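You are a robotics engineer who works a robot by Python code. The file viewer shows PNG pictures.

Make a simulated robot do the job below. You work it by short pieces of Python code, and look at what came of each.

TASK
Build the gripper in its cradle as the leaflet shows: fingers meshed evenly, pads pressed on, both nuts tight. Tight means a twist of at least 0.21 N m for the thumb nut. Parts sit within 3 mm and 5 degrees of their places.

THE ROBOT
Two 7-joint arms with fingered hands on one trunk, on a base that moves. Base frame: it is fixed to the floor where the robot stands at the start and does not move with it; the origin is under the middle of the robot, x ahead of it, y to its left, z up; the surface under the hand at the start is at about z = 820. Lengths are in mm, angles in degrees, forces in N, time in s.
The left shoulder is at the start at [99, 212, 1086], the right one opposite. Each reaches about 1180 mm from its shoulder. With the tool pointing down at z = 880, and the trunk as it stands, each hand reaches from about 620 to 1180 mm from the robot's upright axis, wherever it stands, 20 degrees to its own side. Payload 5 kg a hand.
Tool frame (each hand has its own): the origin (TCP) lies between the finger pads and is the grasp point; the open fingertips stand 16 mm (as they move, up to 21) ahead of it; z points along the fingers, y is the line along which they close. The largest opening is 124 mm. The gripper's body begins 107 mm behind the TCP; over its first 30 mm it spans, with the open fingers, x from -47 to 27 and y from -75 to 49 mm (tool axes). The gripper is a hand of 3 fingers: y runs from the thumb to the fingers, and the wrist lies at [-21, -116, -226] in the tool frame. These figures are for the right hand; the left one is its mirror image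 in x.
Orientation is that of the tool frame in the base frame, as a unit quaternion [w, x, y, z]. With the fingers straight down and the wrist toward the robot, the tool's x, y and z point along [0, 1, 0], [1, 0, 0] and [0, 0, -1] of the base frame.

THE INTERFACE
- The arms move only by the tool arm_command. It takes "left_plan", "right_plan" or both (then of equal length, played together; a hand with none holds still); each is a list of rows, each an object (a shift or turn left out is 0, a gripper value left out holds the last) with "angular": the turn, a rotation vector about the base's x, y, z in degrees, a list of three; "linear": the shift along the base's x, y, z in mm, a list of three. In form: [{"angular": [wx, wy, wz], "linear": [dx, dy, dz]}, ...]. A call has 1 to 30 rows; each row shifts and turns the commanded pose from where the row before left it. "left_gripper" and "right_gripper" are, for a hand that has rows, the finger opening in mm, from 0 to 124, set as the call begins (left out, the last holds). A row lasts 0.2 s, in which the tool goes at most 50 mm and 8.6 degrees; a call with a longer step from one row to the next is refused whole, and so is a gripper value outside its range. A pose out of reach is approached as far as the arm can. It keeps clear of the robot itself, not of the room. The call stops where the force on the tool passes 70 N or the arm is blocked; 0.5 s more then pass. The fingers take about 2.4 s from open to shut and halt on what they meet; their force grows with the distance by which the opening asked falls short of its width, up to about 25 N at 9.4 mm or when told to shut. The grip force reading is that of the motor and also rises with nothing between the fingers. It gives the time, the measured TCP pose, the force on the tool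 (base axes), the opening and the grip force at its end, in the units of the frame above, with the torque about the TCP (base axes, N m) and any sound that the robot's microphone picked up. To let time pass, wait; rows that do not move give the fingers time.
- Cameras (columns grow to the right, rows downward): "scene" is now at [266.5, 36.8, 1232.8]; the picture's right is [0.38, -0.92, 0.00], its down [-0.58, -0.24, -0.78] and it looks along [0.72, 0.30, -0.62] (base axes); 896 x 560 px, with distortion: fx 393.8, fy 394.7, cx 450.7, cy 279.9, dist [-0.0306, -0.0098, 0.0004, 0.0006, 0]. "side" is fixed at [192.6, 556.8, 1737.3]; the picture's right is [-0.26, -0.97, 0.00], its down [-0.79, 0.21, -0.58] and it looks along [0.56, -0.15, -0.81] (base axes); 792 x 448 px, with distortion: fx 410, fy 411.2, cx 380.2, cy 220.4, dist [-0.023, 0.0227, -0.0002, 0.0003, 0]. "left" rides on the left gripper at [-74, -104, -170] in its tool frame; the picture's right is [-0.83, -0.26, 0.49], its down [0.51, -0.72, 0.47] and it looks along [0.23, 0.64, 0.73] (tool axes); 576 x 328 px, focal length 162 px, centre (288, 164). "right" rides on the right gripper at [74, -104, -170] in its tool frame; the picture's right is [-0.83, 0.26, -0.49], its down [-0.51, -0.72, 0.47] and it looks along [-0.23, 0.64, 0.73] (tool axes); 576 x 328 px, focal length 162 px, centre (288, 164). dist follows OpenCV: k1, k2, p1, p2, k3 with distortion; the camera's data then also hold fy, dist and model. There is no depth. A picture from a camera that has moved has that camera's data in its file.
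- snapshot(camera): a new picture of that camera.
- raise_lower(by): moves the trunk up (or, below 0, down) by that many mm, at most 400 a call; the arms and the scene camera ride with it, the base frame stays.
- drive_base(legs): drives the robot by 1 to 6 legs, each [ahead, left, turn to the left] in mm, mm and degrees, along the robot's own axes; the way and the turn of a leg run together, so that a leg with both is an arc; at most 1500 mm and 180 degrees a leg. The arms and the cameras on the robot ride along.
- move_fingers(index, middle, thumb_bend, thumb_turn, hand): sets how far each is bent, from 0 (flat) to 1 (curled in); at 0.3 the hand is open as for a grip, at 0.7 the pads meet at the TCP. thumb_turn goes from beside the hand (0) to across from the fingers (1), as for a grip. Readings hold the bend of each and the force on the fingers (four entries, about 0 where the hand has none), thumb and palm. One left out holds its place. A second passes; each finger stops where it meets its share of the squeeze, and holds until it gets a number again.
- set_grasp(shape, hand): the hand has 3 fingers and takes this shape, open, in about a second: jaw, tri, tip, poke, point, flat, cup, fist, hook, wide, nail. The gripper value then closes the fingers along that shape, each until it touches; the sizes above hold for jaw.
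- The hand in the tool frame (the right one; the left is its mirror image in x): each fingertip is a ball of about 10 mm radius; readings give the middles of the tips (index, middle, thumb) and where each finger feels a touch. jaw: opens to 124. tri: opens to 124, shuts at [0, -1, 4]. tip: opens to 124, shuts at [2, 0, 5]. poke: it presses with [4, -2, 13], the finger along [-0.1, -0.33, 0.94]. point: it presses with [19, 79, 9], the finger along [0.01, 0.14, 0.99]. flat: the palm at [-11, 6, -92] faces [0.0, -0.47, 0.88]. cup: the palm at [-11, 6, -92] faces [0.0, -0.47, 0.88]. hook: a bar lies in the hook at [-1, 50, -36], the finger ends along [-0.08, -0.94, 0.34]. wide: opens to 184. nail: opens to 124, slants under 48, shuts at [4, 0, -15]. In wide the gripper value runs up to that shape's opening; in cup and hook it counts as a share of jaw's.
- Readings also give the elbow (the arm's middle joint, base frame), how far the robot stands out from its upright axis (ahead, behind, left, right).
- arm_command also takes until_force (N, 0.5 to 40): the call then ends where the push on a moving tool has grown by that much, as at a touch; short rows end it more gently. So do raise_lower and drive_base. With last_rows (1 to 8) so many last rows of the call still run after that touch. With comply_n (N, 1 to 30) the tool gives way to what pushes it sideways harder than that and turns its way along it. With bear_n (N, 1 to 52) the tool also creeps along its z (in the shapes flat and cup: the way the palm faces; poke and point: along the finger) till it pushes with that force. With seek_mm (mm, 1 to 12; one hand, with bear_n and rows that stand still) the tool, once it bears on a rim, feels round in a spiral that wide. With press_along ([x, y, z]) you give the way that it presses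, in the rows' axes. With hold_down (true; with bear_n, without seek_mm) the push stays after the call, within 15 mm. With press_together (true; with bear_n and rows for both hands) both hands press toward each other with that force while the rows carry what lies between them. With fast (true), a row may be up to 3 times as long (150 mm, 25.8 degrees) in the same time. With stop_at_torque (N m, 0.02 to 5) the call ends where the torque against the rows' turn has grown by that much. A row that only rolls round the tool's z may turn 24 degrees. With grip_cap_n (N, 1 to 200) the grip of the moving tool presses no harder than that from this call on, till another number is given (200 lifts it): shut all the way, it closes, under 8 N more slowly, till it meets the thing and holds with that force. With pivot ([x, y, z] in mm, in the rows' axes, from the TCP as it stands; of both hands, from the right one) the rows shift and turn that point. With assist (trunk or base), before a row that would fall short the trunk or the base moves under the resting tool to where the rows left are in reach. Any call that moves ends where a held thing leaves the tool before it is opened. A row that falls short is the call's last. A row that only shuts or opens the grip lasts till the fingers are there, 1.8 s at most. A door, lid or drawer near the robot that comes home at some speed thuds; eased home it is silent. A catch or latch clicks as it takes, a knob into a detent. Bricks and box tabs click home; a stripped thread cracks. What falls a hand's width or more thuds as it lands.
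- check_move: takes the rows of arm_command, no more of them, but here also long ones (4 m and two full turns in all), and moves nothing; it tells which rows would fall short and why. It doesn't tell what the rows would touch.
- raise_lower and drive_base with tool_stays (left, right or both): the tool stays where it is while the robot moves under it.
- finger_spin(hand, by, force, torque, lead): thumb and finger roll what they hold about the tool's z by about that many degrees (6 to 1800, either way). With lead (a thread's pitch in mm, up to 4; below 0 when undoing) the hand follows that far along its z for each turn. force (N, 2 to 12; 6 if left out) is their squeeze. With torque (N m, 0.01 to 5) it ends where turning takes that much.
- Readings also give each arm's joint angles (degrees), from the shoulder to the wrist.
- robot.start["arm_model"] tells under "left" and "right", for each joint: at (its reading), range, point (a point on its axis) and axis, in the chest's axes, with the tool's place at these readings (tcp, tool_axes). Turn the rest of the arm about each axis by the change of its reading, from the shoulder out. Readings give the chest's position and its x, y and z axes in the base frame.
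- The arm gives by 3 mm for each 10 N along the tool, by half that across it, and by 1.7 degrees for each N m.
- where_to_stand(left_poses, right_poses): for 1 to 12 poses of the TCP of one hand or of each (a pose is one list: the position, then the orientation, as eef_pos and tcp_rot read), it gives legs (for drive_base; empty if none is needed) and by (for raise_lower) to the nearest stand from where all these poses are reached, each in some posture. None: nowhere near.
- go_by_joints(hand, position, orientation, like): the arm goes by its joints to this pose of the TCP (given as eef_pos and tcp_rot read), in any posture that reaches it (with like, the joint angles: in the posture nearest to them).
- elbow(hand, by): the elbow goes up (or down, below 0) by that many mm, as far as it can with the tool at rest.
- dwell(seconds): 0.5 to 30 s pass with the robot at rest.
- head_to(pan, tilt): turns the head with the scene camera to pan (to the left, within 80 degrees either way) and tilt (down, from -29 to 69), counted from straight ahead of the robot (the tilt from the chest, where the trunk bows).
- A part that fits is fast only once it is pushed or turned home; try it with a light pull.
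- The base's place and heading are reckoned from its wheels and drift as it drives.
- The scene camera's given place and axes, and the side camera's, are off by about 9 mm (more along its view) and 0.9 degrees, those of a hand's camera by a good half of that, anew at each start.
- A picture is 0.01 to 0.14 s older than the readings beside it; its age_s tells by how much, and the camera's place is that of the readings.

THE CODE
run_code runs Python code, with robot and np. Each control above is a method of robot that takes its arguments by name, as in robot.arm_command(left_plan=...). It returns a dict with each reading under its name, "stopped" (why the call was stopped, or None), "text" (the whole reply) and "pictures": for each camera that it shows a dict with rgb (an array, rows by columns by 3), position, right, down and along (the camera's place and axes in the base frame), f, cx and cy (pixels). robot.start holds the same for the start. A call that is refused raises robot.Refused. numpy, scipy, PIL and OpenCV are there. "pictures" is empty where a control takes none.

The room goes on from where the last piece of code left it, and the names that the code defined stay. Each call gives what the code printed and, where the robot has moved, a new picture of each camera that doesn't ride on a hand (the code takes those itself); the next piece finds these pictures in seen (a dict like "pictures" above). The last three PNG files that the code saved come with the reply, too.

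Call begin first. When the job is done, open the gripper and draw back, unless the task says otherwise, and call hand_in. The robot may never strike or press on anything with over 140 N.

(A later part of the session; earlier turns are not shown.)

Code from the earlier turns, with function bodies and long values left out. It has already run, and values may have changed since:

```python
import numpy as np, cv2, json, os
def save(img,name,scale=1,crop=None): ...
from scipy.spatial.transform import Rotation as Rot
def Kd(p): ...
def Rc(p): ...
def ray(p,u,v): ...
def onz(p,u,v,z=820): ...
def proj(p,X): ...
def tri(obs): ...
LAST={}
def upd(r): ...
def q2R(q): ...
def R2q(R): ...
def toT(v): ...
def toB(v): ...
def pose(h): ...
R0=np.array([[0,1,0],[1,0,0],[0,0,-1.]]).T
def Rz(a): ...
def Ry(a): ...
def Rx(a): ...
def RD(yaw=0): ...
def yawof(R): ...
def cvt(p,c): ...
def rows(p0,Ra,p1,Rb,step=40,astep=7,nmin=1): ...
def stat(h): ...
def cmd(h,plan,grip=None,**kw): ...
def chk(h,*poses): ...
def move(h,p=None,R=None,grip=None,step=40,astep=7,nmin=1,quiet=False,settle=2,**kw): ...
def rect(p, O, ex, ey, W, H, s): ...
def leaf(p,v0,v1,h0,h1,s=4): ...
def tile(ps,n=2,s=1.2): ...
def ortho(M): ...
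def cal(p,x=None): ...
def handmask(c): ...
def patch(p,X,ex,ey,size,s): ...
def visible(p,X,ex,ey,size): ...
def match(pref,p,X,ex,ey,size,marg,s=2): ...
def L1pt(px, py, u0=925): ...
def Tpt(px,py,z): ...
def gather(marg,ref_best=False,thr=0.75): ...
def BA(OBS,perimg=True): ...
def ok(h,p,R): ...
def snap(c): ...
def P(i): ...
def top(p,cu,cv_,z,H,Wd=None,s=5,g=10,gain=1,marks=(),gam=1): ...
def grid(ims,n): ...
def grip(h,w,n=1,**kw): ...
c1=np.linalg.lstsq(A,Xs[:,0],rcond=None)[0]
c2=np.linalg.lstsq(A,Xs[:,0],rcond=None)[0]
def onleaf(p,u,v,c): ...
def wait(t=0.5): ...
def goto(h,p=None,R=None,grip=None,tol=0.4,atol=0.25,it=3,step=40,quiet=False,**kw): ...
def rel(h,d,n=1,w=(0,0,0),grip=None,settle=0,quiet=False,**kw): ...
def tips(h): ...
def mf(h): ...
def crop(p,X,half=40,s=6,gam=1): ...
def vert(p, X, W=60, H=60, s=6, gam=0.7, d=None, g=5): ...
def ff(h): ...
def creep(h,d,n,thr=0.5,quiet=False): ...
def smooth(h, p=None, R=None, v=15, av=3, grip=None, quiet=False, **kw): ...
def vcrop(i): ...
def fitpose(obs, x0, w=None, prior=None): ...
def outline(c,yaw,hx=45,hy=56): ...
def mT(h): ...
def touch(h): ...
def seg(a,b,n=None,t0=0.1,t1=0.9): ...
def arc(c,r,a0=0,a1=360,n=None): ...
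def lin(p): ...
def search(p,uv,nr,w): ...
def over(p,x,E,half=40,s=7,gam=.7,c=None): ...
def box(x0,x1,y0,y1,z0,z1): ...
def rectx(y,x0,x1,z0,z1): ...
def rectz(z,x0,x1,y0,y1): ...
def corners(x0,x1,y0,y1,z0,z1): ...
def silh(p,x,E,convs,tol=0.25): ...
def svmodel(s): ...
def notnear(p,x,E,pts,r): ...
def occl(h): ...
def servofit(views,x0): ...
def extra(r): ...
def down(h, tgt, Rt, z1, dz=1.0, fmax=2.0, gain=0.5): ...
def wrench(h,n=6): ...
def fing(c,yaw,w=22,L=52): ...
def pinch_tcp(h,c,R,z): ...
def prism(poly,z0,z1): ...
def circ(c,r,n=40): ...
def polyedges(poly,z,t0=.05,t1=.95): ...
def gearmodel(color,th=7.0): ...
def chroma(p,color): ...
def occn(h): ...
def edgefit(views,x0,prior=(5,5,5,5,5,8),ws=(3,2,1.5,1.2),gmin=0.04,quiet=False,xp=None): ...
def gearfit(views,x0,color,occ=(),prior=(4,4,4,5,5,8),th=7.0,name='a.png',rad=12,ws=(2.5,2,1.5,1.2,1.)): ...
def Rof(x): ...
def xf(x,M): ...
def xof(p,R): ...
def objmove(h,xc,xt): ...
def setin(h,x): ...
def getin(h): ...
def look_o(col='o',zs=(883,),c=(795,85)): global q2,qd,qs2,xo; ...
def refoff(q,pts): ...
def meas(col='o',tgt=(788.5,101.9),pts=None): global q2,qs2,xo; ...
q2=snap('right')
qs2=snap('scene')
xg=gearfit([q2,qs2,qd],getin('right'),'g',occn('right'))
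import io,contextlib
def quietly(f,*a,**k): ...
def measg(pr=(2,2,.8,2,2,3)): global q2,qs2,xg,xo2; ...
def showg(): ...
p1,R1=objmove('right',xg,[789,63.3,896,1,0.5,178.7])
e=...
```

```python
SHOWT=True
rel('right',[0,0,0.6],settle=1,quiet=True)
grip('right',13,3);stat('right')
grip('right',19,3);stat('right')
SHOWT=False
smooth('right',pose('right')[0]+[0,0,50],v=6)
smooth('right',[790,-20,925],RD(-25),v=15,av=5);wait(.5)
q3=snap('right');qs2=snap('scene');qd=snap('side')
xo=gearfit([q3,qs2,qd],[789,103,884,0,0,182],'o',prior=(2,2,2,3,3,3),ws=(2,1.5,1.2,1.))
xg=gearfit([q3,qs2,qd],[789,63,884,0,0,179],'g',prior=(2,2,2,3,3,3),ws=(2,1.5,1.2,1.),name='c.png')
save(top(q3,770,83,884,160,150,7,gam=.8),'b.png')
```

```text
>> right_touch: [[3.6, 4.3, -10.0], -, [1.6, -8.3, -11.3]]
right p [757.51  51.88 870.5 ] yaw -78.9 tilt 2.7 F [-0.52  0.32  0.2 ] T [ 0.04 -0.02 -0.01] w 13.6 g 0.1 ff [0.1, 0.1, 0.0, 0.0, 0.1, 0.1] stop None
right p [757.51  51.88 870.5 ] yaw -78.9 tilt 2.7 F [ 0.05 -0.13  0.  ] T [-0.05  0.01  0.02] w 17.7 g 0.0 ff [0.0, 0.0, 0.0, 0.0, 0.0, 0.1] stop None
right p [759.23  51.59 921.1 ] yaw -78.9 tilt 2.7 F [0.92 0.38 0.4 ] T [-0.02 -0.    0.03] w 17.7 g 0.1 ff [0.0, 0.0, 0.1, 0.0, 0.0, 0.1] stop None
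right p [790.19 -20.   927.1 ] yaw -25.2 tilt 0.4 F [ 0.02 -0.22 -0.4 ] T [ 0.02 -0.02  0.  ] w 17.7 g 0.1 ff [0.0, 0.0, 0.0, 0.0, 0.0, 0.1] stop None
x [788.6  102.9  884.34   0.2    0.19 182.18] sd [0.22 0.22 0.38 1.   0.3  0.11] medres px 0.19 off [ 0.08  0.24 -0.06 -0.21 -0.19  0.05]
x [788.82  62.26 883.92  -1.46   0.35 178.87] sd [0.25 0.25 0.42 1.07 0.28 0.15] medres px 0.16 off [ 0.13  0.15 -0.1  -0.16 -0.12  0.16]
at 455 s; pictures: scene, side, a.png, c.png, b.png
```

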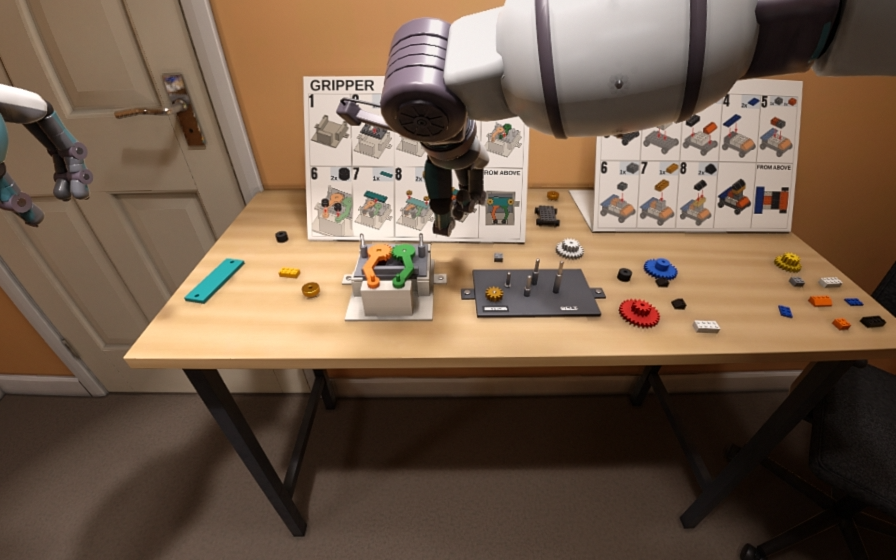

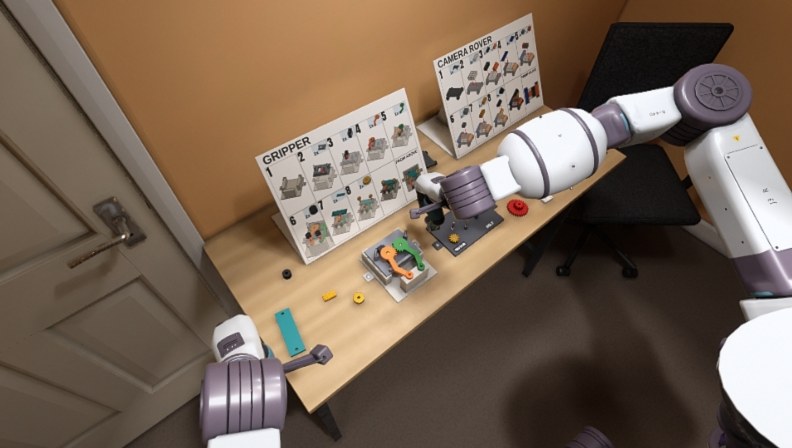

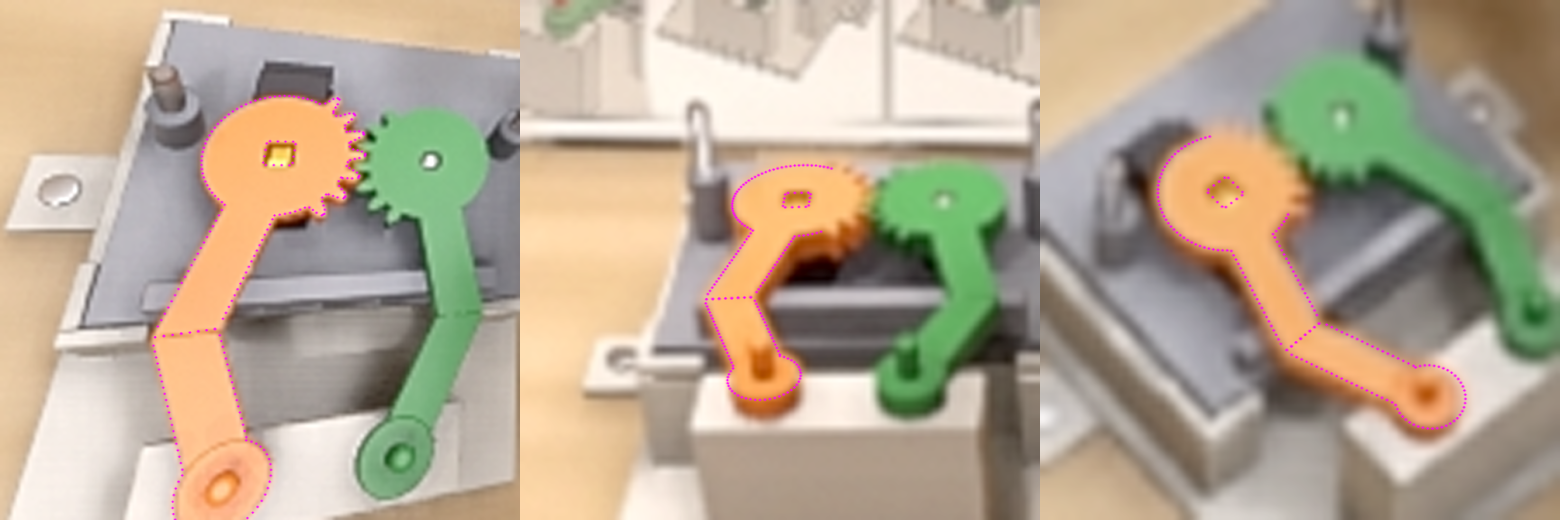

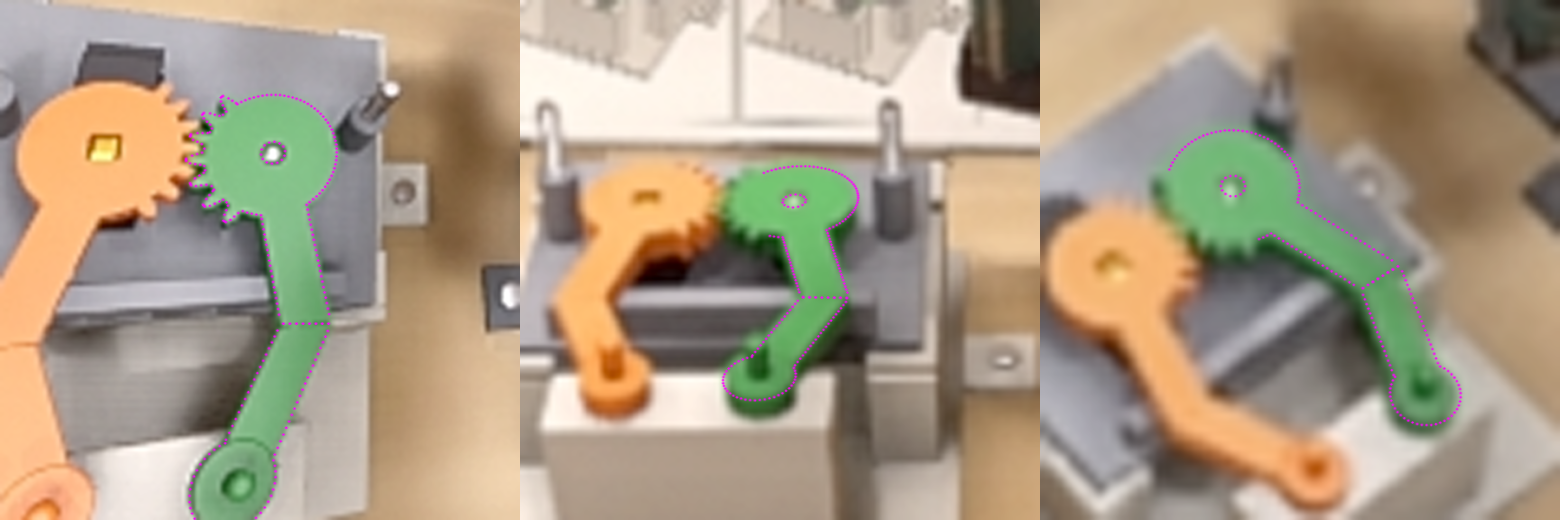

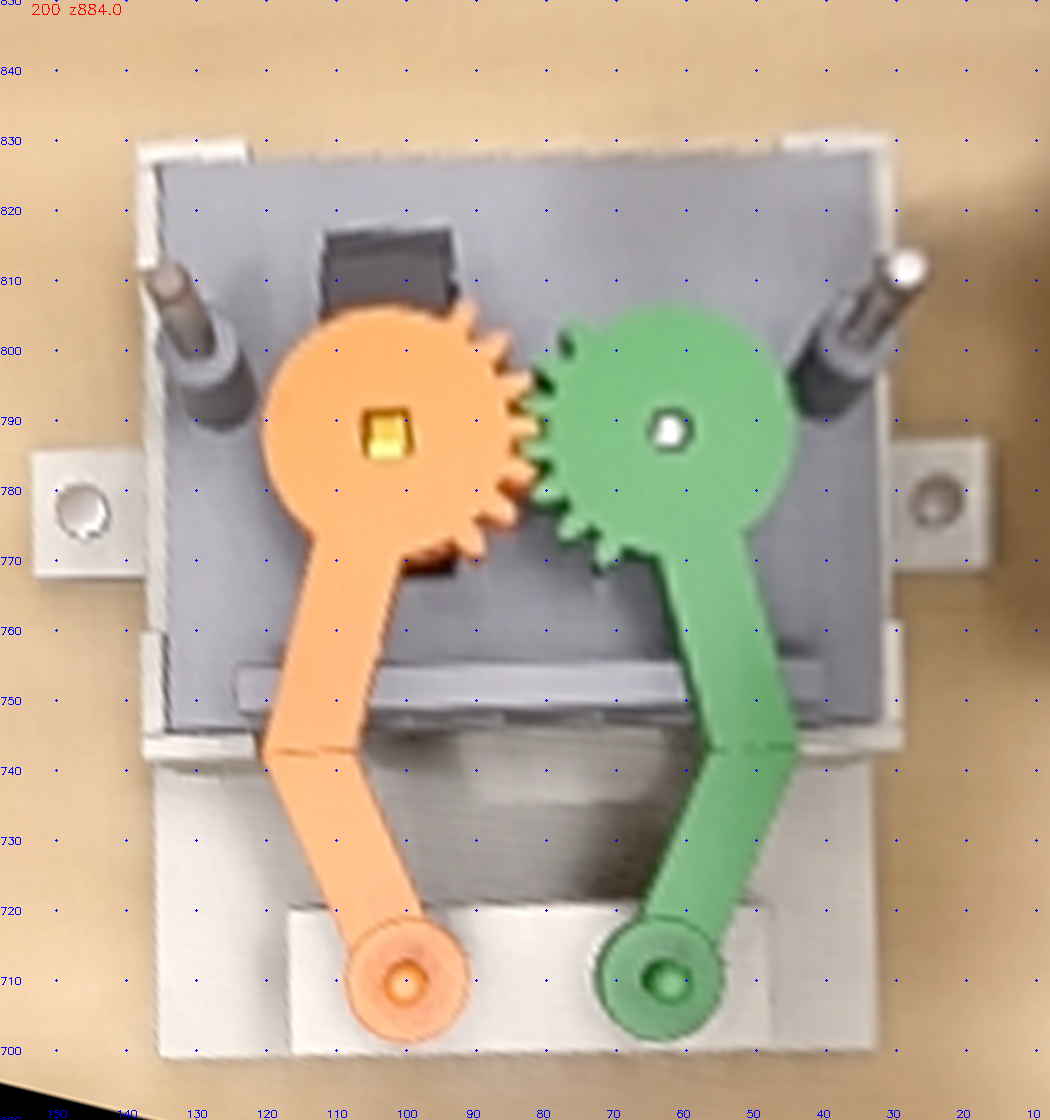

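```python
upd(robot.set_grasp(shape='tri',hand='right'))
smooth('right',[840,-390,900],RD(-10),v=30,grip=30,quiet=True);wait(.5);c1_=snap('right')
smooth('right',[790,-400,880],RD(-45),v=20,quiet=True);wait(.5);c2_=snap('right')
save(np.hstack([top(q,800,-310,832,150,150,4.5,gam=.6) for q in (c1_,c2_)]),'a.png')
save(np.hstack([vert(i,[798,-293,812],40,35,9,gam=.6) for i in (qs2['id'],16,15,17)]),'b.png')
```

```text
at 465 s; pictures: scene, side, a.png, b.png
```

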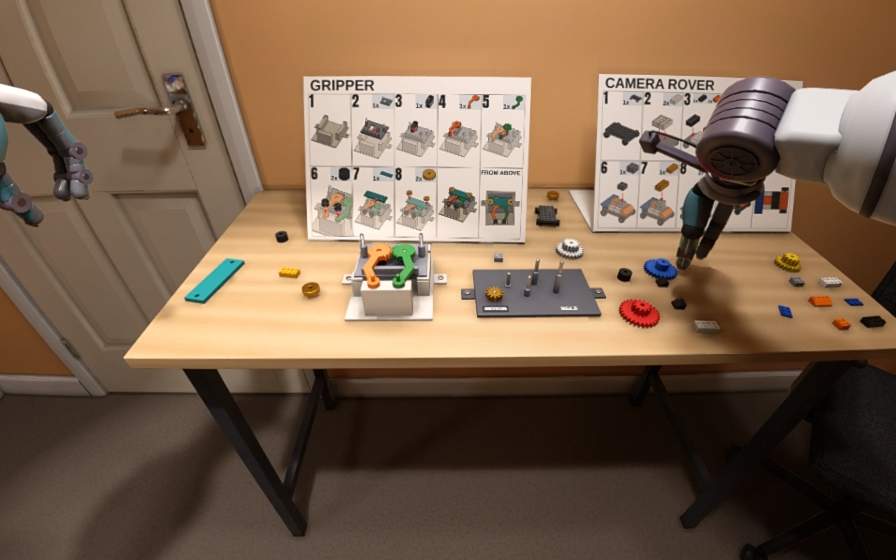

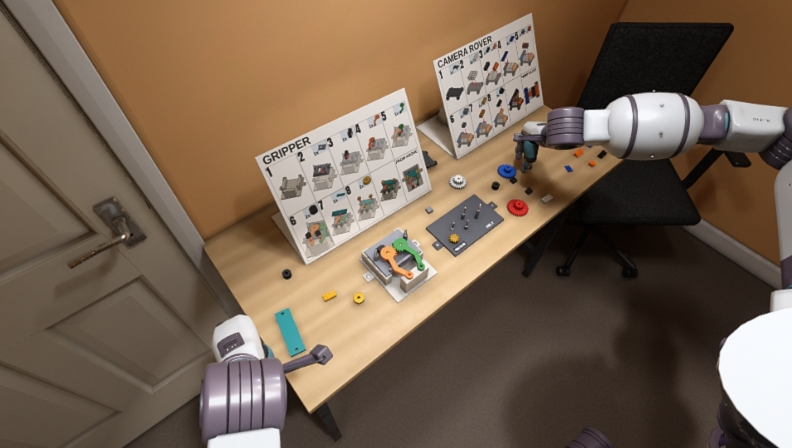

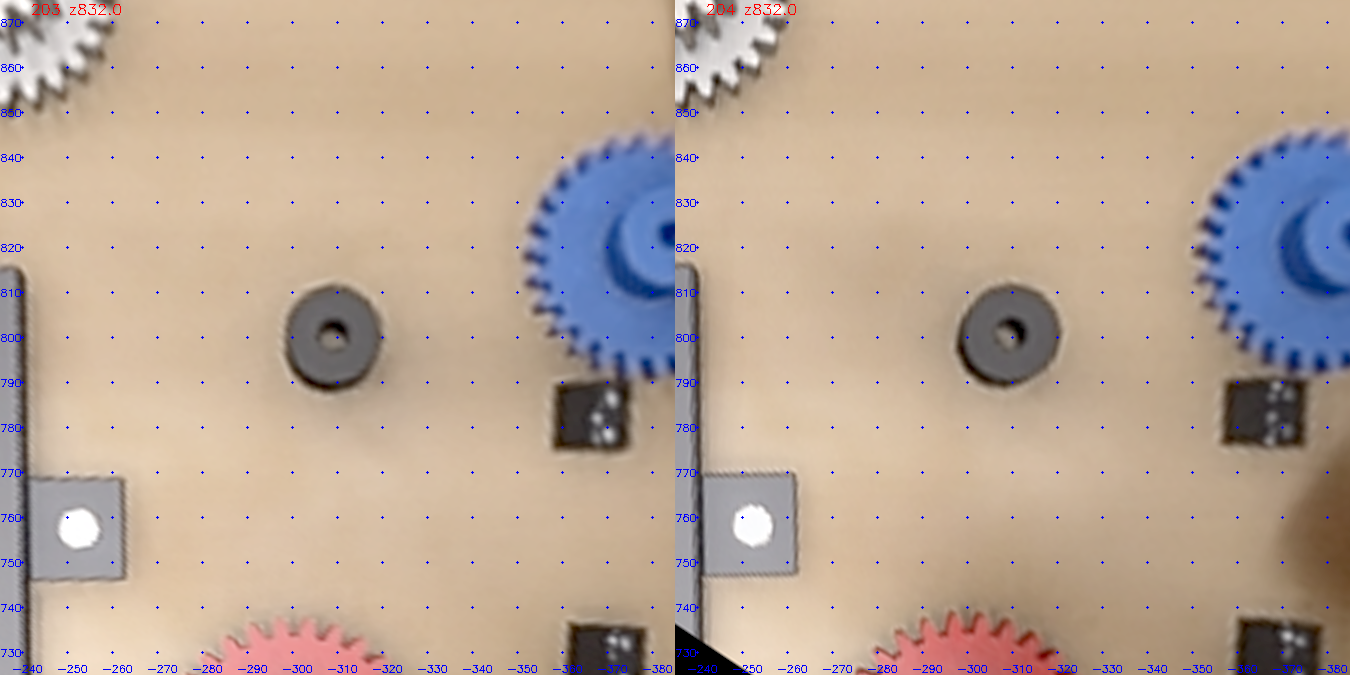

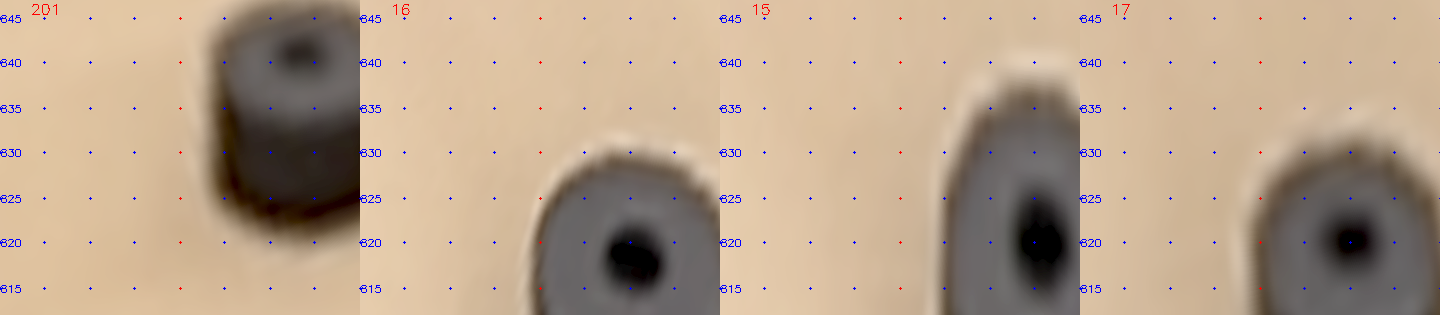

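```python
def cylfit(views,x0,r,H,rh,occ=(),prior=(3,3,2,4,4,.01),name='a.png',ws=(2.5,2,1.5,1.2,1),rad=11,gam=.6,useb=True):
    x=np.array(x0,float)
    Et=np.vstack([arc((0,0,0),r,n=48)]+([arc((0,0,0),rh,n=14)] if rh else []))
    Eb=arc((0,0,-H),r,n=48);cv_=[prism(circ((0,0),r,48),-H,0)]
    Vw=[]
    for q in views:
        EE=Et if q['cam'] in('right','left') else Et[:48]
        if useb:
            d=Rof(x).T@(q['position']-x[:3]);a=np.arctan2(d[1],d[0])
            sd_=[seg((r*np.cos(t),r*np.sin(t),0),(r*np.cos(t),r*np.sin(t),-H),n=6,t0=.15,t1=.85) for t in(a+np.pi/2,a-np.pi/2)]
            EE=np.vstack([EE,Eb[silh(q,x,Eb,cv_,.1)]]+(sd_ if np.hypot(d[0],d[1])>.3*d[2] else []))
        EE=EE[notnear(q,x,EE,occ,rad)];Vw.append((q,EE))
    x=edgefit(Vw,x,prior=prior,ws=ws,gmin=.02)
    ims=[]
    for q,EE in Vw:
        cen=x[:3];sc=q['f']/((cen-q['position'])@q['along']);h=int(35*sc*1.15)
        ims.append(cv2.resize(over(q,x,EE,h,int(np.ceil(260/h)),gam,c=cen) if len(EE) else crop(q,cen,h,8,gam),(480,480),interpolation=cv2.INTER_AREA))
    save(np.hstack(ims),name);return x
xp=cylfit([c1_,c2_,qs2,P(16)],[800.6,-309.3,833,0,0,0],10.4,13,3.2,prior=(3,3,3,.01,.01,.01),name='b.png')
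Rg=Rz(0)@Ry(-2)@R0
smooth('right',[xp[0]-2.3,xp[1],865],Rg,grip=30,quiet=True)
goto('right',[xp[0]-2.3,xp[1],853],Rg,step=5,it=2);print(tips('right'))
q=snap('right')
save(np.hstack([top(q,800,-309,xp[2],80,80,7,gam=.6,marks=[(*t[:2],10) for t in tips('right')])]),'a.png')
```

```text
x [ 800.07 -309.71  833.78    0.      0.      0.  ] sd [0.21 0.19 0.38 0.01 0.01 0.01] medres px 0.26 off [-0.16 -0.12 -0.07 -0.16  0.11 -0.09  0.06  0.34]
right p [ 797.11 -308.62  852.9 ] yaw -0.0 tilt 1.9 F [0.22 0.78 0.5 ] T [-0.01  0.    0.03] w 30.5 g 0.1 ff [0.0, 0.0, 0.0, 0.1, 0.0, 0.0] stop None
[[ 821.48 -296.53  848.12]
 [ 821.65 -322.13  848.91]
 [ 771.26 -308.52  847.84]]
at 471 s; pictures: scene, side, b.png, a.png
```

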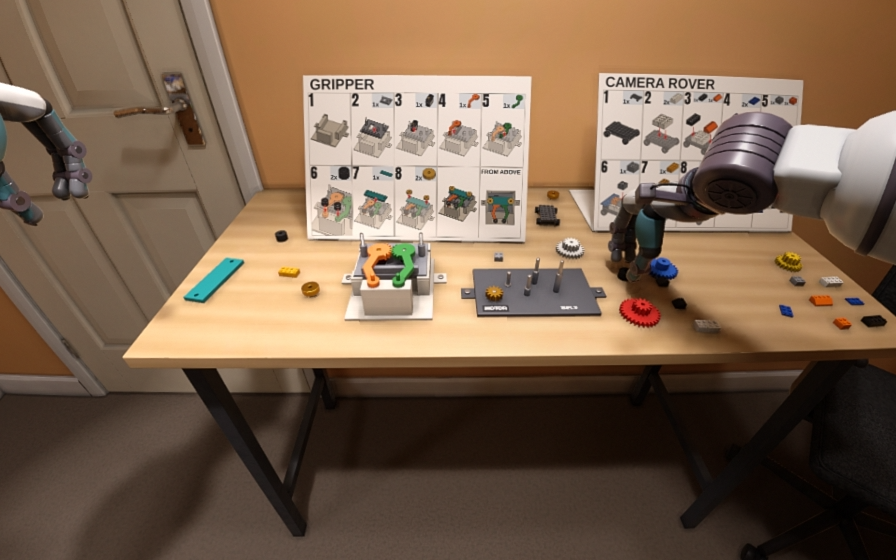

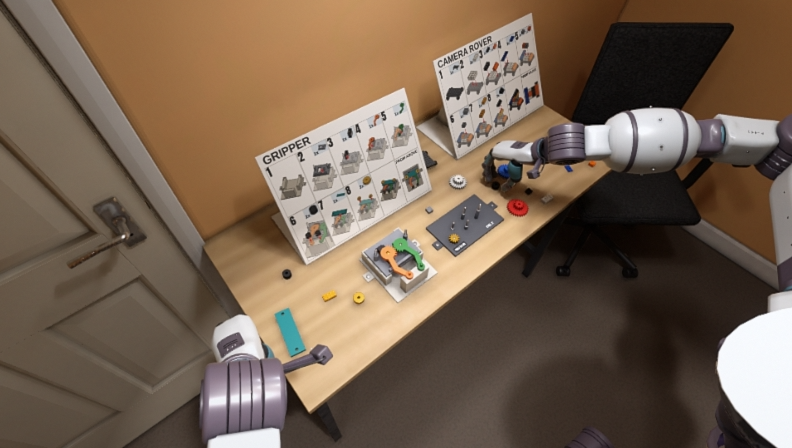

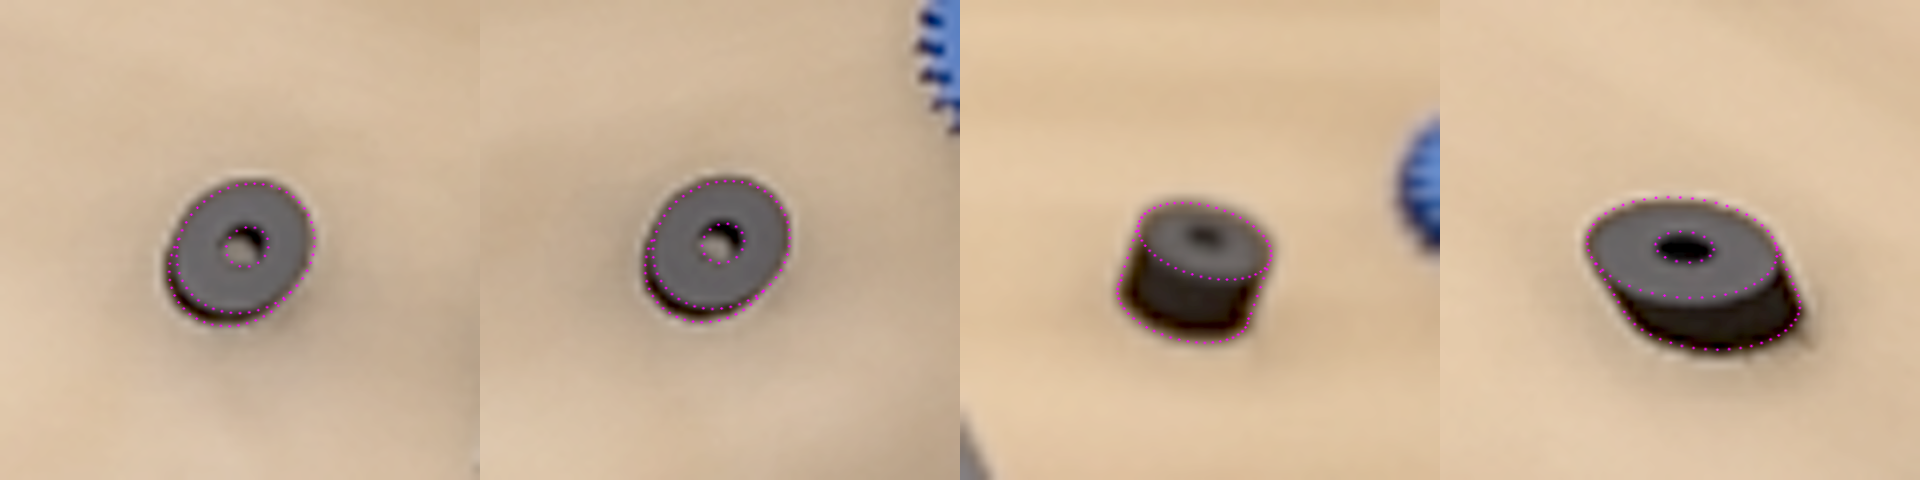

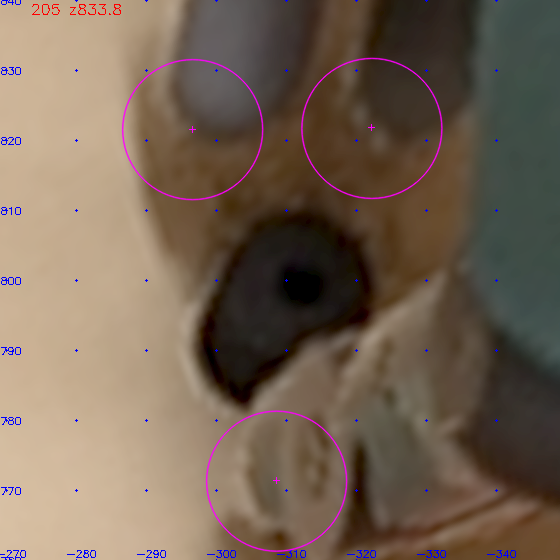

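```python
SHOWT=True
goto('right',[797.6,-310.3,840],Rg,step=5,it=2)
creep('right',[0,0,-0.8],8,0.4)
print(tips('right'))
r=grip('right',0,6,grip_cap_n=8);stat('right');print(tips('right'));print(mf('right'))
g1=snap('right');zg=pose('right')[0][2]
r=rel('right',[0,0,12],n=4,settle=4);print(tips('right'));print(mf('right'))
g2=snap('right');qs2=snap('scene')
save(np.hstack([crop(x,g['tcp'][0],35,7,.6) for x,g in ((g1,g1),(g2,g2),(qs2,g2))]),'a.png')
```

```text
right p [ 797.52 -309.45  838.8 ] yaw -0.0 tilt 1.9 F [-0.12  0.48 -0.3 ] T [-0.03  0.01  0.  ] w 30.5 g 0.0 ff [0.0, 0.1, 0.1, 0.0, 0.1, 0.0] stop None
[ 797.52 -309.45  838.8 ] [0.  0.1 0.  0.  0.  0. ] [ 0.23 -0.13  0.08]
[ 797.97 -309.42  838.5 ] [0.  0.  0.  0.1 0.  0.1] [ 0.05 -0.18 -0.3 ]
   >> right_touch: [-, -, [5.3, -29.4, 16.9]]
[ 798.3  -310.96  837.1 ] [0.1 0.1 0.1 0.1 0.5 0. ] [0.28 0.13 0.8 ]
[[ 822.68 -298.86  832.32]
 [ 822.84 -324.46  833.11]
 [ 772.45 -310.85  832.04]]
   >> right_touch: [[7.7, 7.5, 4.2], [-6.4, 10.1, 5.2], [-1.9, -9.2, 3.6]]
right p [ 798.26 -311.05  837.  ] yaw -0.0 tilt 1.9 F [-0.79 -0.86  0.4 ] T [ 0.01 -0.    0.01] w 11.3 g 5.7 ff [2.9, 1.7, 0.1, 0.0, 4.4, 0.1] stop None
[[ 812.63 -298.35  832.28]
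 [ 813.19 -323.55  833.39]
 [ 779.99 -310.85  832.89]]
[-0.1   0.16  0.55]
   >> right_touch: [[8.0, 9.8, 5.3], [-6.2, 10.1, 5.5], [-0.3, -8.7, 3.8]]
right p [ 797.02 -310.65  849.1 ] yaw -0.0 tilt 1.9 F [ 0.14 -0.71  0.2 ] T [-0.    0.02 -0.01] w 11.9 g 5.6 ff [3.9, 1.8, 0.0, 0.0, 4.3, 0.0] stop None
[[ 811.29 -298.15  844.28]
 [ 811.95 -323.15  845.49]
 [ 780.24 -309.14  845.34]]
[-0.09  0.22  0.27]
at 480 s; pictures: scene, side, a.png
```

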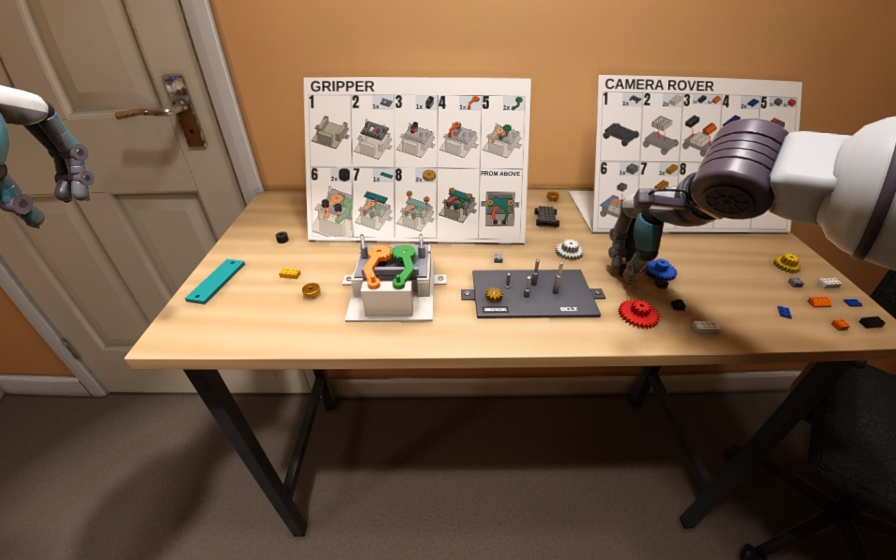

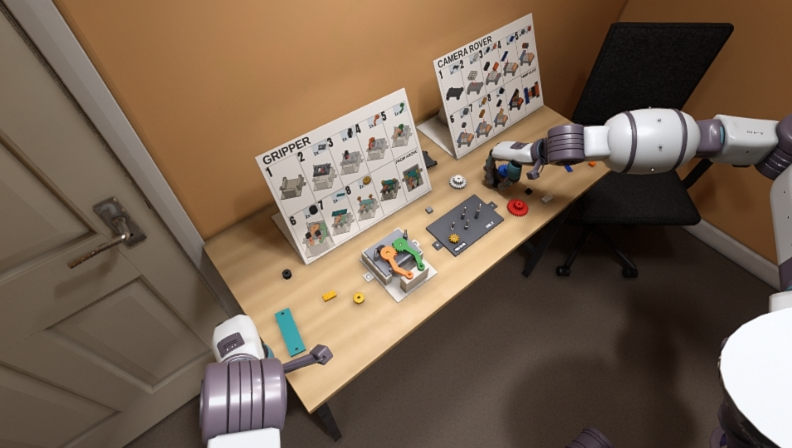

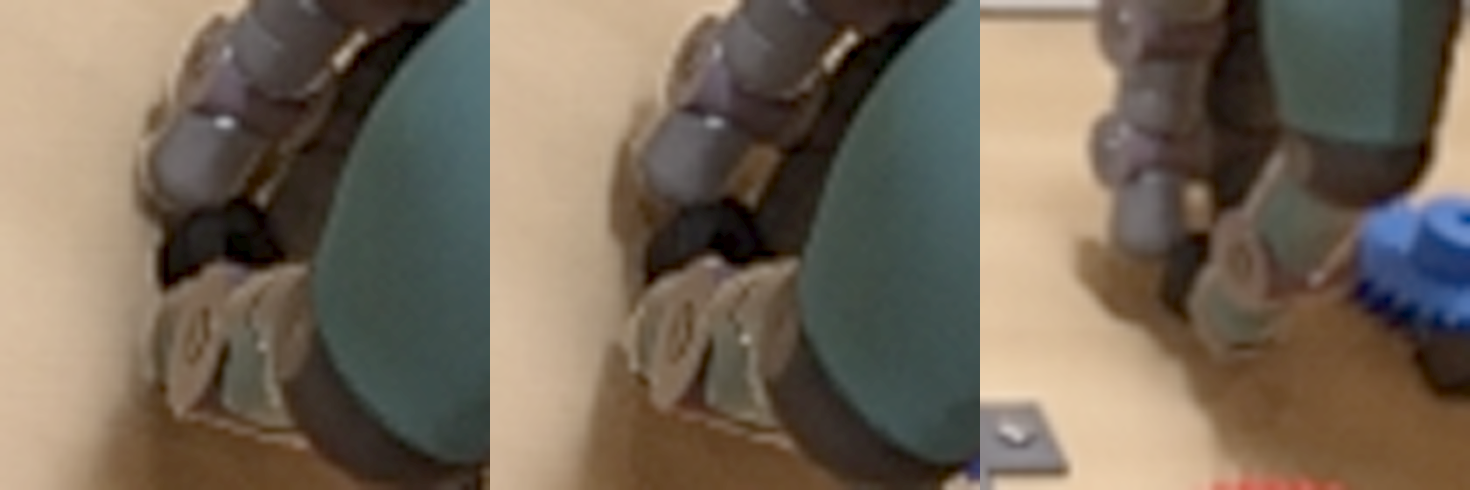

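```python
SHOWT=False
smooth('right',pose('right')[0]+[0,0,85],v=15,quiet=True)
smooth('right',[708.5,63.6,932],Rg,v=25)
print(touch('right'),LAST['right_fingertips'])
# candidate observer poses for the left hand
CAMT={'left':np.array([-74,-104,-170.]),'right':np.array([74,-104,-170.])}
def obs_pose(h,campos,R): return np.array(campos,float)-R@CAMT[h]
def pix(h,tcp,R,X):
    ax={'left':np.array([[-.83,-.26,.49],[.51,-.72,.47],[.23,.64,.73]]),'right':np.array([[-.83,.26,-.49],[-.51,-.72,.47],[-.23,.64,.73]])}[h]
    d=ax@(R.T@(np.array(X)-tcp)-CAMT[h]);return np.array([288+162*d[0]/d[2],164+162*d[1]/d[2],d[2]])
for cam,R in [([680,200,960],Rz(-45)@Ry(-50)@R0),([660,190,960],Rz(-30)@Ry(-60)@R0),([690,200,970],Rz(-50)@Ry(-45)@R0)]:
    t=obs_pose('left',cam,R);print(t,pix('left',t,R,[710,63.6,897]),'wrist',t+R@[21,-116,-226],ok('left',t,R))
```

```text
right p [710.88  62.95 933.4 ] yaw 0.3 tilt 2.3 F [0.42 0.48 0.3 ] T [-0.01 -0.03 -0.02] w 11.7 g 5.4 ff [4.6, 1.1, 0.1, 0.1, 4.2, 0.0] stop None
right_touch: [[8.6, 8.0, 4.3], [-6.3, 10.1, 4.3], [0.6, -9.7, 4.1]] [[12.6, 14.0, 4.8], [-11.7, 14.3, 5.0], [1.3, -17.2, 3.1]]
[871.68 112.97 930.39] [490.28 169.63  95.57] wrist [711.39 302.96 986.8 ] True
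[869.53 154.47 965.07] [591.09 201.04  70.06] wrist [660.3  299.52 977.61] True
[871.23  99.15 923.33] [475.77 170.02 101.68] wrist [ 731.87  297.9  1001.11] True
at 487 s; pictures: scene, side
```

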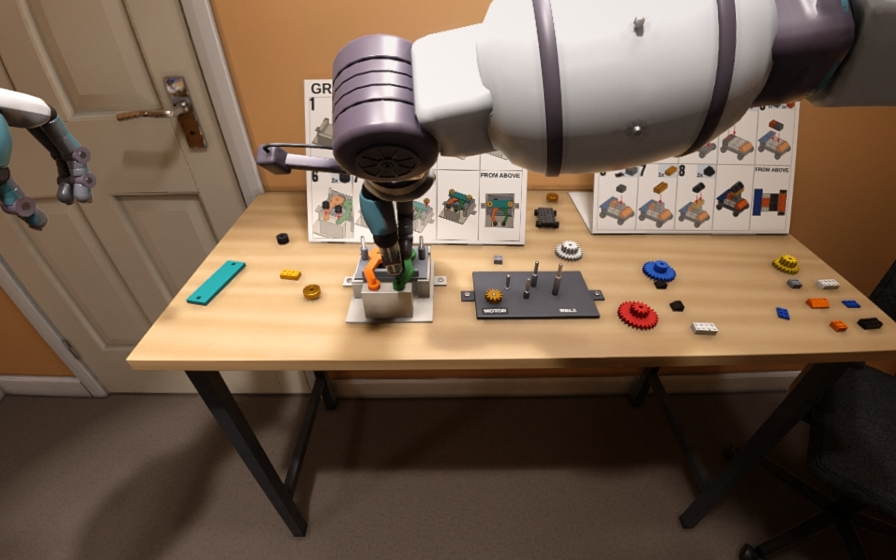

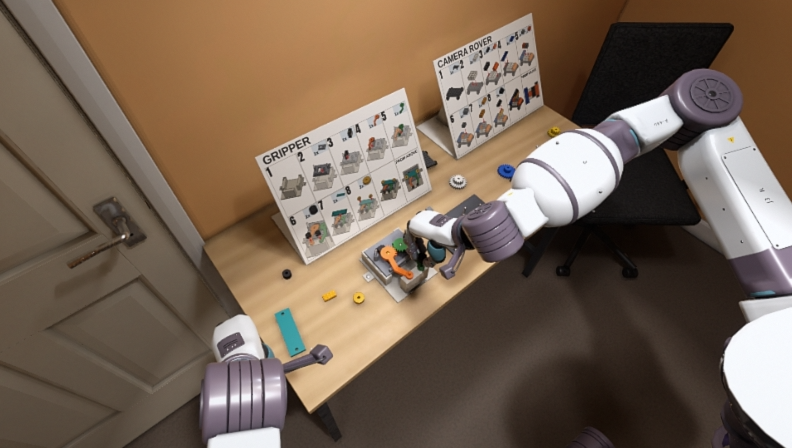

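```python
def hsph(h,tcp,R,w=40):
    sx=1 if h=='right' else -1;a=w/2+10
    S=[((0,-a,3),14),((0,-a-14,-18),14),((0,-a-22,-45),18),((0,-55,-75),22),((0,-45,-100),28)]
    for x in(10,-14): S+=[((x,a,5),13),((x,a+14,-15),14),((x,a+24,-45),15),((x,55,-80),18)]
    S+=[((-8,20,-105),35),((-10,-15,-125),42),((-14,-50,-155),45),((-18,-85,-190),52),((-21,-116,-226),62),((74,-104,-170),14),((80,-114,-183),22),((45,-95,-180),14)]
    return np.array([tcp+R@(np.array(c,float)*[sx,1,1]) for c,r in S]),np.array([r for c,r in S],float)
def dbox(X,lo,hi): return np.linalg.norm(np.maximum(0,np.maximum(np.array(lo)-X,X-np.array(hi))),axis=1)
def dleaf(X,c,v0,v1):
    n=np.array([1,-c[1],-c[2]]);n=n/np.linalg.norm(n);up=np.array([c[2],0,1]);up/=np.linalg.norm(up);ev=np.cross(up,n)
    O=np.array([c[0],0,820]);D=X-O;a=D@n;b=D@up;v=X[:,1]
    return np.sqrt(np.maximum(0,np.maximum(-a,a-5))**2+np.maximum(0,np.maximum(-b,b-307))**2+np.maximum(0,np.maximum(v0-v,v-v1))**2)
def clear(h,tcp,R,w=40,other=True):
    X,r=hsph(h,np.array(tcp,float),R,w);o={}
    o['table']=dbox(X,(625,-720,780),(1152,450,820))-r
    o['cradle']=dbox(X,(695,15,820),(845,150,910))-r
    o['leaf1']=dleaf(X,c1,-160,265)-r;o['leaf2']=dleaf(X,c2,-720,-296)-r
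    o['wall']=1155-X[:,0]-r
    if other:
        g='left' if h=='right' else 'right';Y,s=hsph(g,*pose(g),LAST[g+'_width'])
        o['other']=(np.linalg.norm(X[:,None]-Y[None],axis=2)-r[:,None]-s[None]).min(1)
    return {k:(round(float(v.min())),int(v.argmin())) for k,v in o.items()}
for cam,R in [([680,200,960],Rz(-45)@Ry(-50)@R0),([675,210,965],Rz(-35)@Ry(-40)@R0),([670,200,965],Rz(-30)@Ry(-35)@R0),([660,190,950],Rz(-25)@Ry(-40)@R0),([680,190,950],Rz(-35)@Ry(-45)@Rx(10)@R0),([680,190,940],Rz(-35)@Ry(-45)@Rx(25)@R0)]:
    t=obs_pose('left',cam,R);print(cam,t,pix('left',t,R,[710,63.6,897]),clear('left',t,R),ok('left',t,R))
```

```text
[680, 200, 960] [871.68 112.97 930.39] [490.28 169.63  95.57] {'table': (71, 0), 'cradle': (-14, 1), 'leaf1': (60, 9), 'leaf2': (390, 5), 'wall': (244, 9), 'other': (62, 13)} True
[675, 210, 965] [872.22 162.24 901.62] [514.07 124.73  95.17] {'table': (46, 0), 'cradle': (12, 0), 'leaf1': (41, 9), 'leaf2': (432, 5), 'wall': (240, 9), 'other': (93, 13)} True
[670, 200, 965] [865.22 172.74 885.4 ] [514.31 112.38  90.11] {'table': (32, 0), 'cradle': (20, 0), 'leaf1': (37, 9), 'leaf2': (442, 5), 'wall': (245, 10), 'other': (96, 13)} True
[660, 190, 950] [862.51 177.22 886.62] [523.22 106.73  81.08] {'table': (31, 0), 'cradle': (22, 0), 'leaf1': (43, 9), 'leaf2': (449, 5), 'wall': (250, 9), 'other': (94, 19)} True
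[680, 190, 950] [888.5  169.01 914.24] [608.38  76.74  61.5 ] {'table': (57, 0), 'cradle': (27, 0), 'leaf1': (38, 9), 'leaf2': (438, 5), 'wall': (226, 9), 'other': (89, 13)} True
[680, 190, 940] [891.04 211.81 926.71] [ 813.09 -124.9    35.74] {'table': (70, 0), 'cradle': (37, 19), 'leaf1': (46, 9), 'leaf2': (479, 6), 'wall': (226, 9), 'other': (92, 19)} True
at 487 s; pictures: scene, side
```

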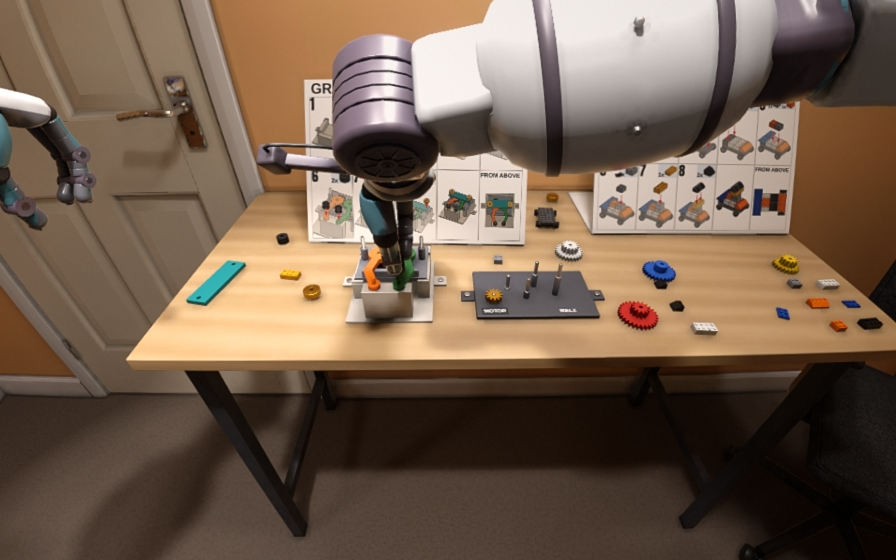

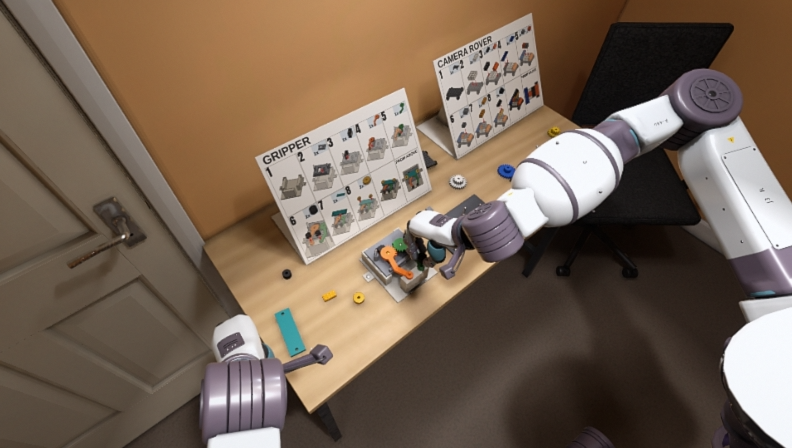

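```python
from scipy.spatial.transform import Slerp
def pathclear(h,*poses,w=40,other=True):
    p0,Ra=pose(h);best={}
    for p,R in poses:
        sl=Slerp([0,1],Rot.from_matrix([Ra,R]))
        for t in np.linspace(0,1,15):
            for k,v in clear(h,p0+(np.array(p)-p0)*t,sl(t).as_matrix(),w,other).items():
                if k not in best or v[0]<best[k][0]: best[k]=v
        p0,Ra=np.array(p,float),R
    print(best);return min(v[0] for v in best.values())
ROL=Rz(-25)@Ry(-40)@R0;POL=obs_pose('left',[660,192,952],ROL)
way=[(POL+[-30,90,70],ROL),(POL,ROL)]
if pathclear('left',*way)>15:
    for p,R in way: smooth('left',p,R,v=20,av=4,grip=20)
goto('right',[708.5,63.6,920],Rg,step=5,it=1);wait(.5)
ql=snap('left');qr=snap('right');qs=snap('scene')
save(np.hstack([crop(ql,[710,64,900],60,5,.7),crop(qr,[710,64,900],50,6,.6),crop(qs,[710,64,900],30,10,.6)]),'a.png')
save(cv2.resize(ql['rgb'],None,fx=2,fy=2,interpolation=cv2.INTER_CUBIC),'b.png')
```

```text
{'table': (33, 0), 'cradle': (24, 0), 'leaf1': (44, 9), 'leaf2': (452, 5), 'wall': (250, 9), 'other': (95, 19)}
left p [832.72 269.27 957.9 ] yaw -24.6 tilt 39.9 F [-0.12  0.48  0.2 ] T [ 0.   -0.04 -0.02] w 20.2 g 0.1 ff [0.1, 0.1, 0.1, 0.0, 0.0, 0.0] stop None
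left p [862.46 180.41 890.3 ] yaw -24.9 tilt 39.9 F [-0.17 -0.15  0.1 ] T [-0.01  0.   -0.03] w 20.2 g 0.1 ff [0.1, 0.1, 0.0, 0.1, 0.0, 0.0] stop None
right p [707.52  64.24 919.1 ] yaw -0.2 tilt 2.2 F [ 0.32  0.52 -0.4 ] T [0.01 0.03 0.01] w 9.7 g 5.6 ff [3.5, 1.5, 0.1, 0.1, 4.1, 0.0] stop None
at 495 s; pictures: scene, side, a.png, b.png
```

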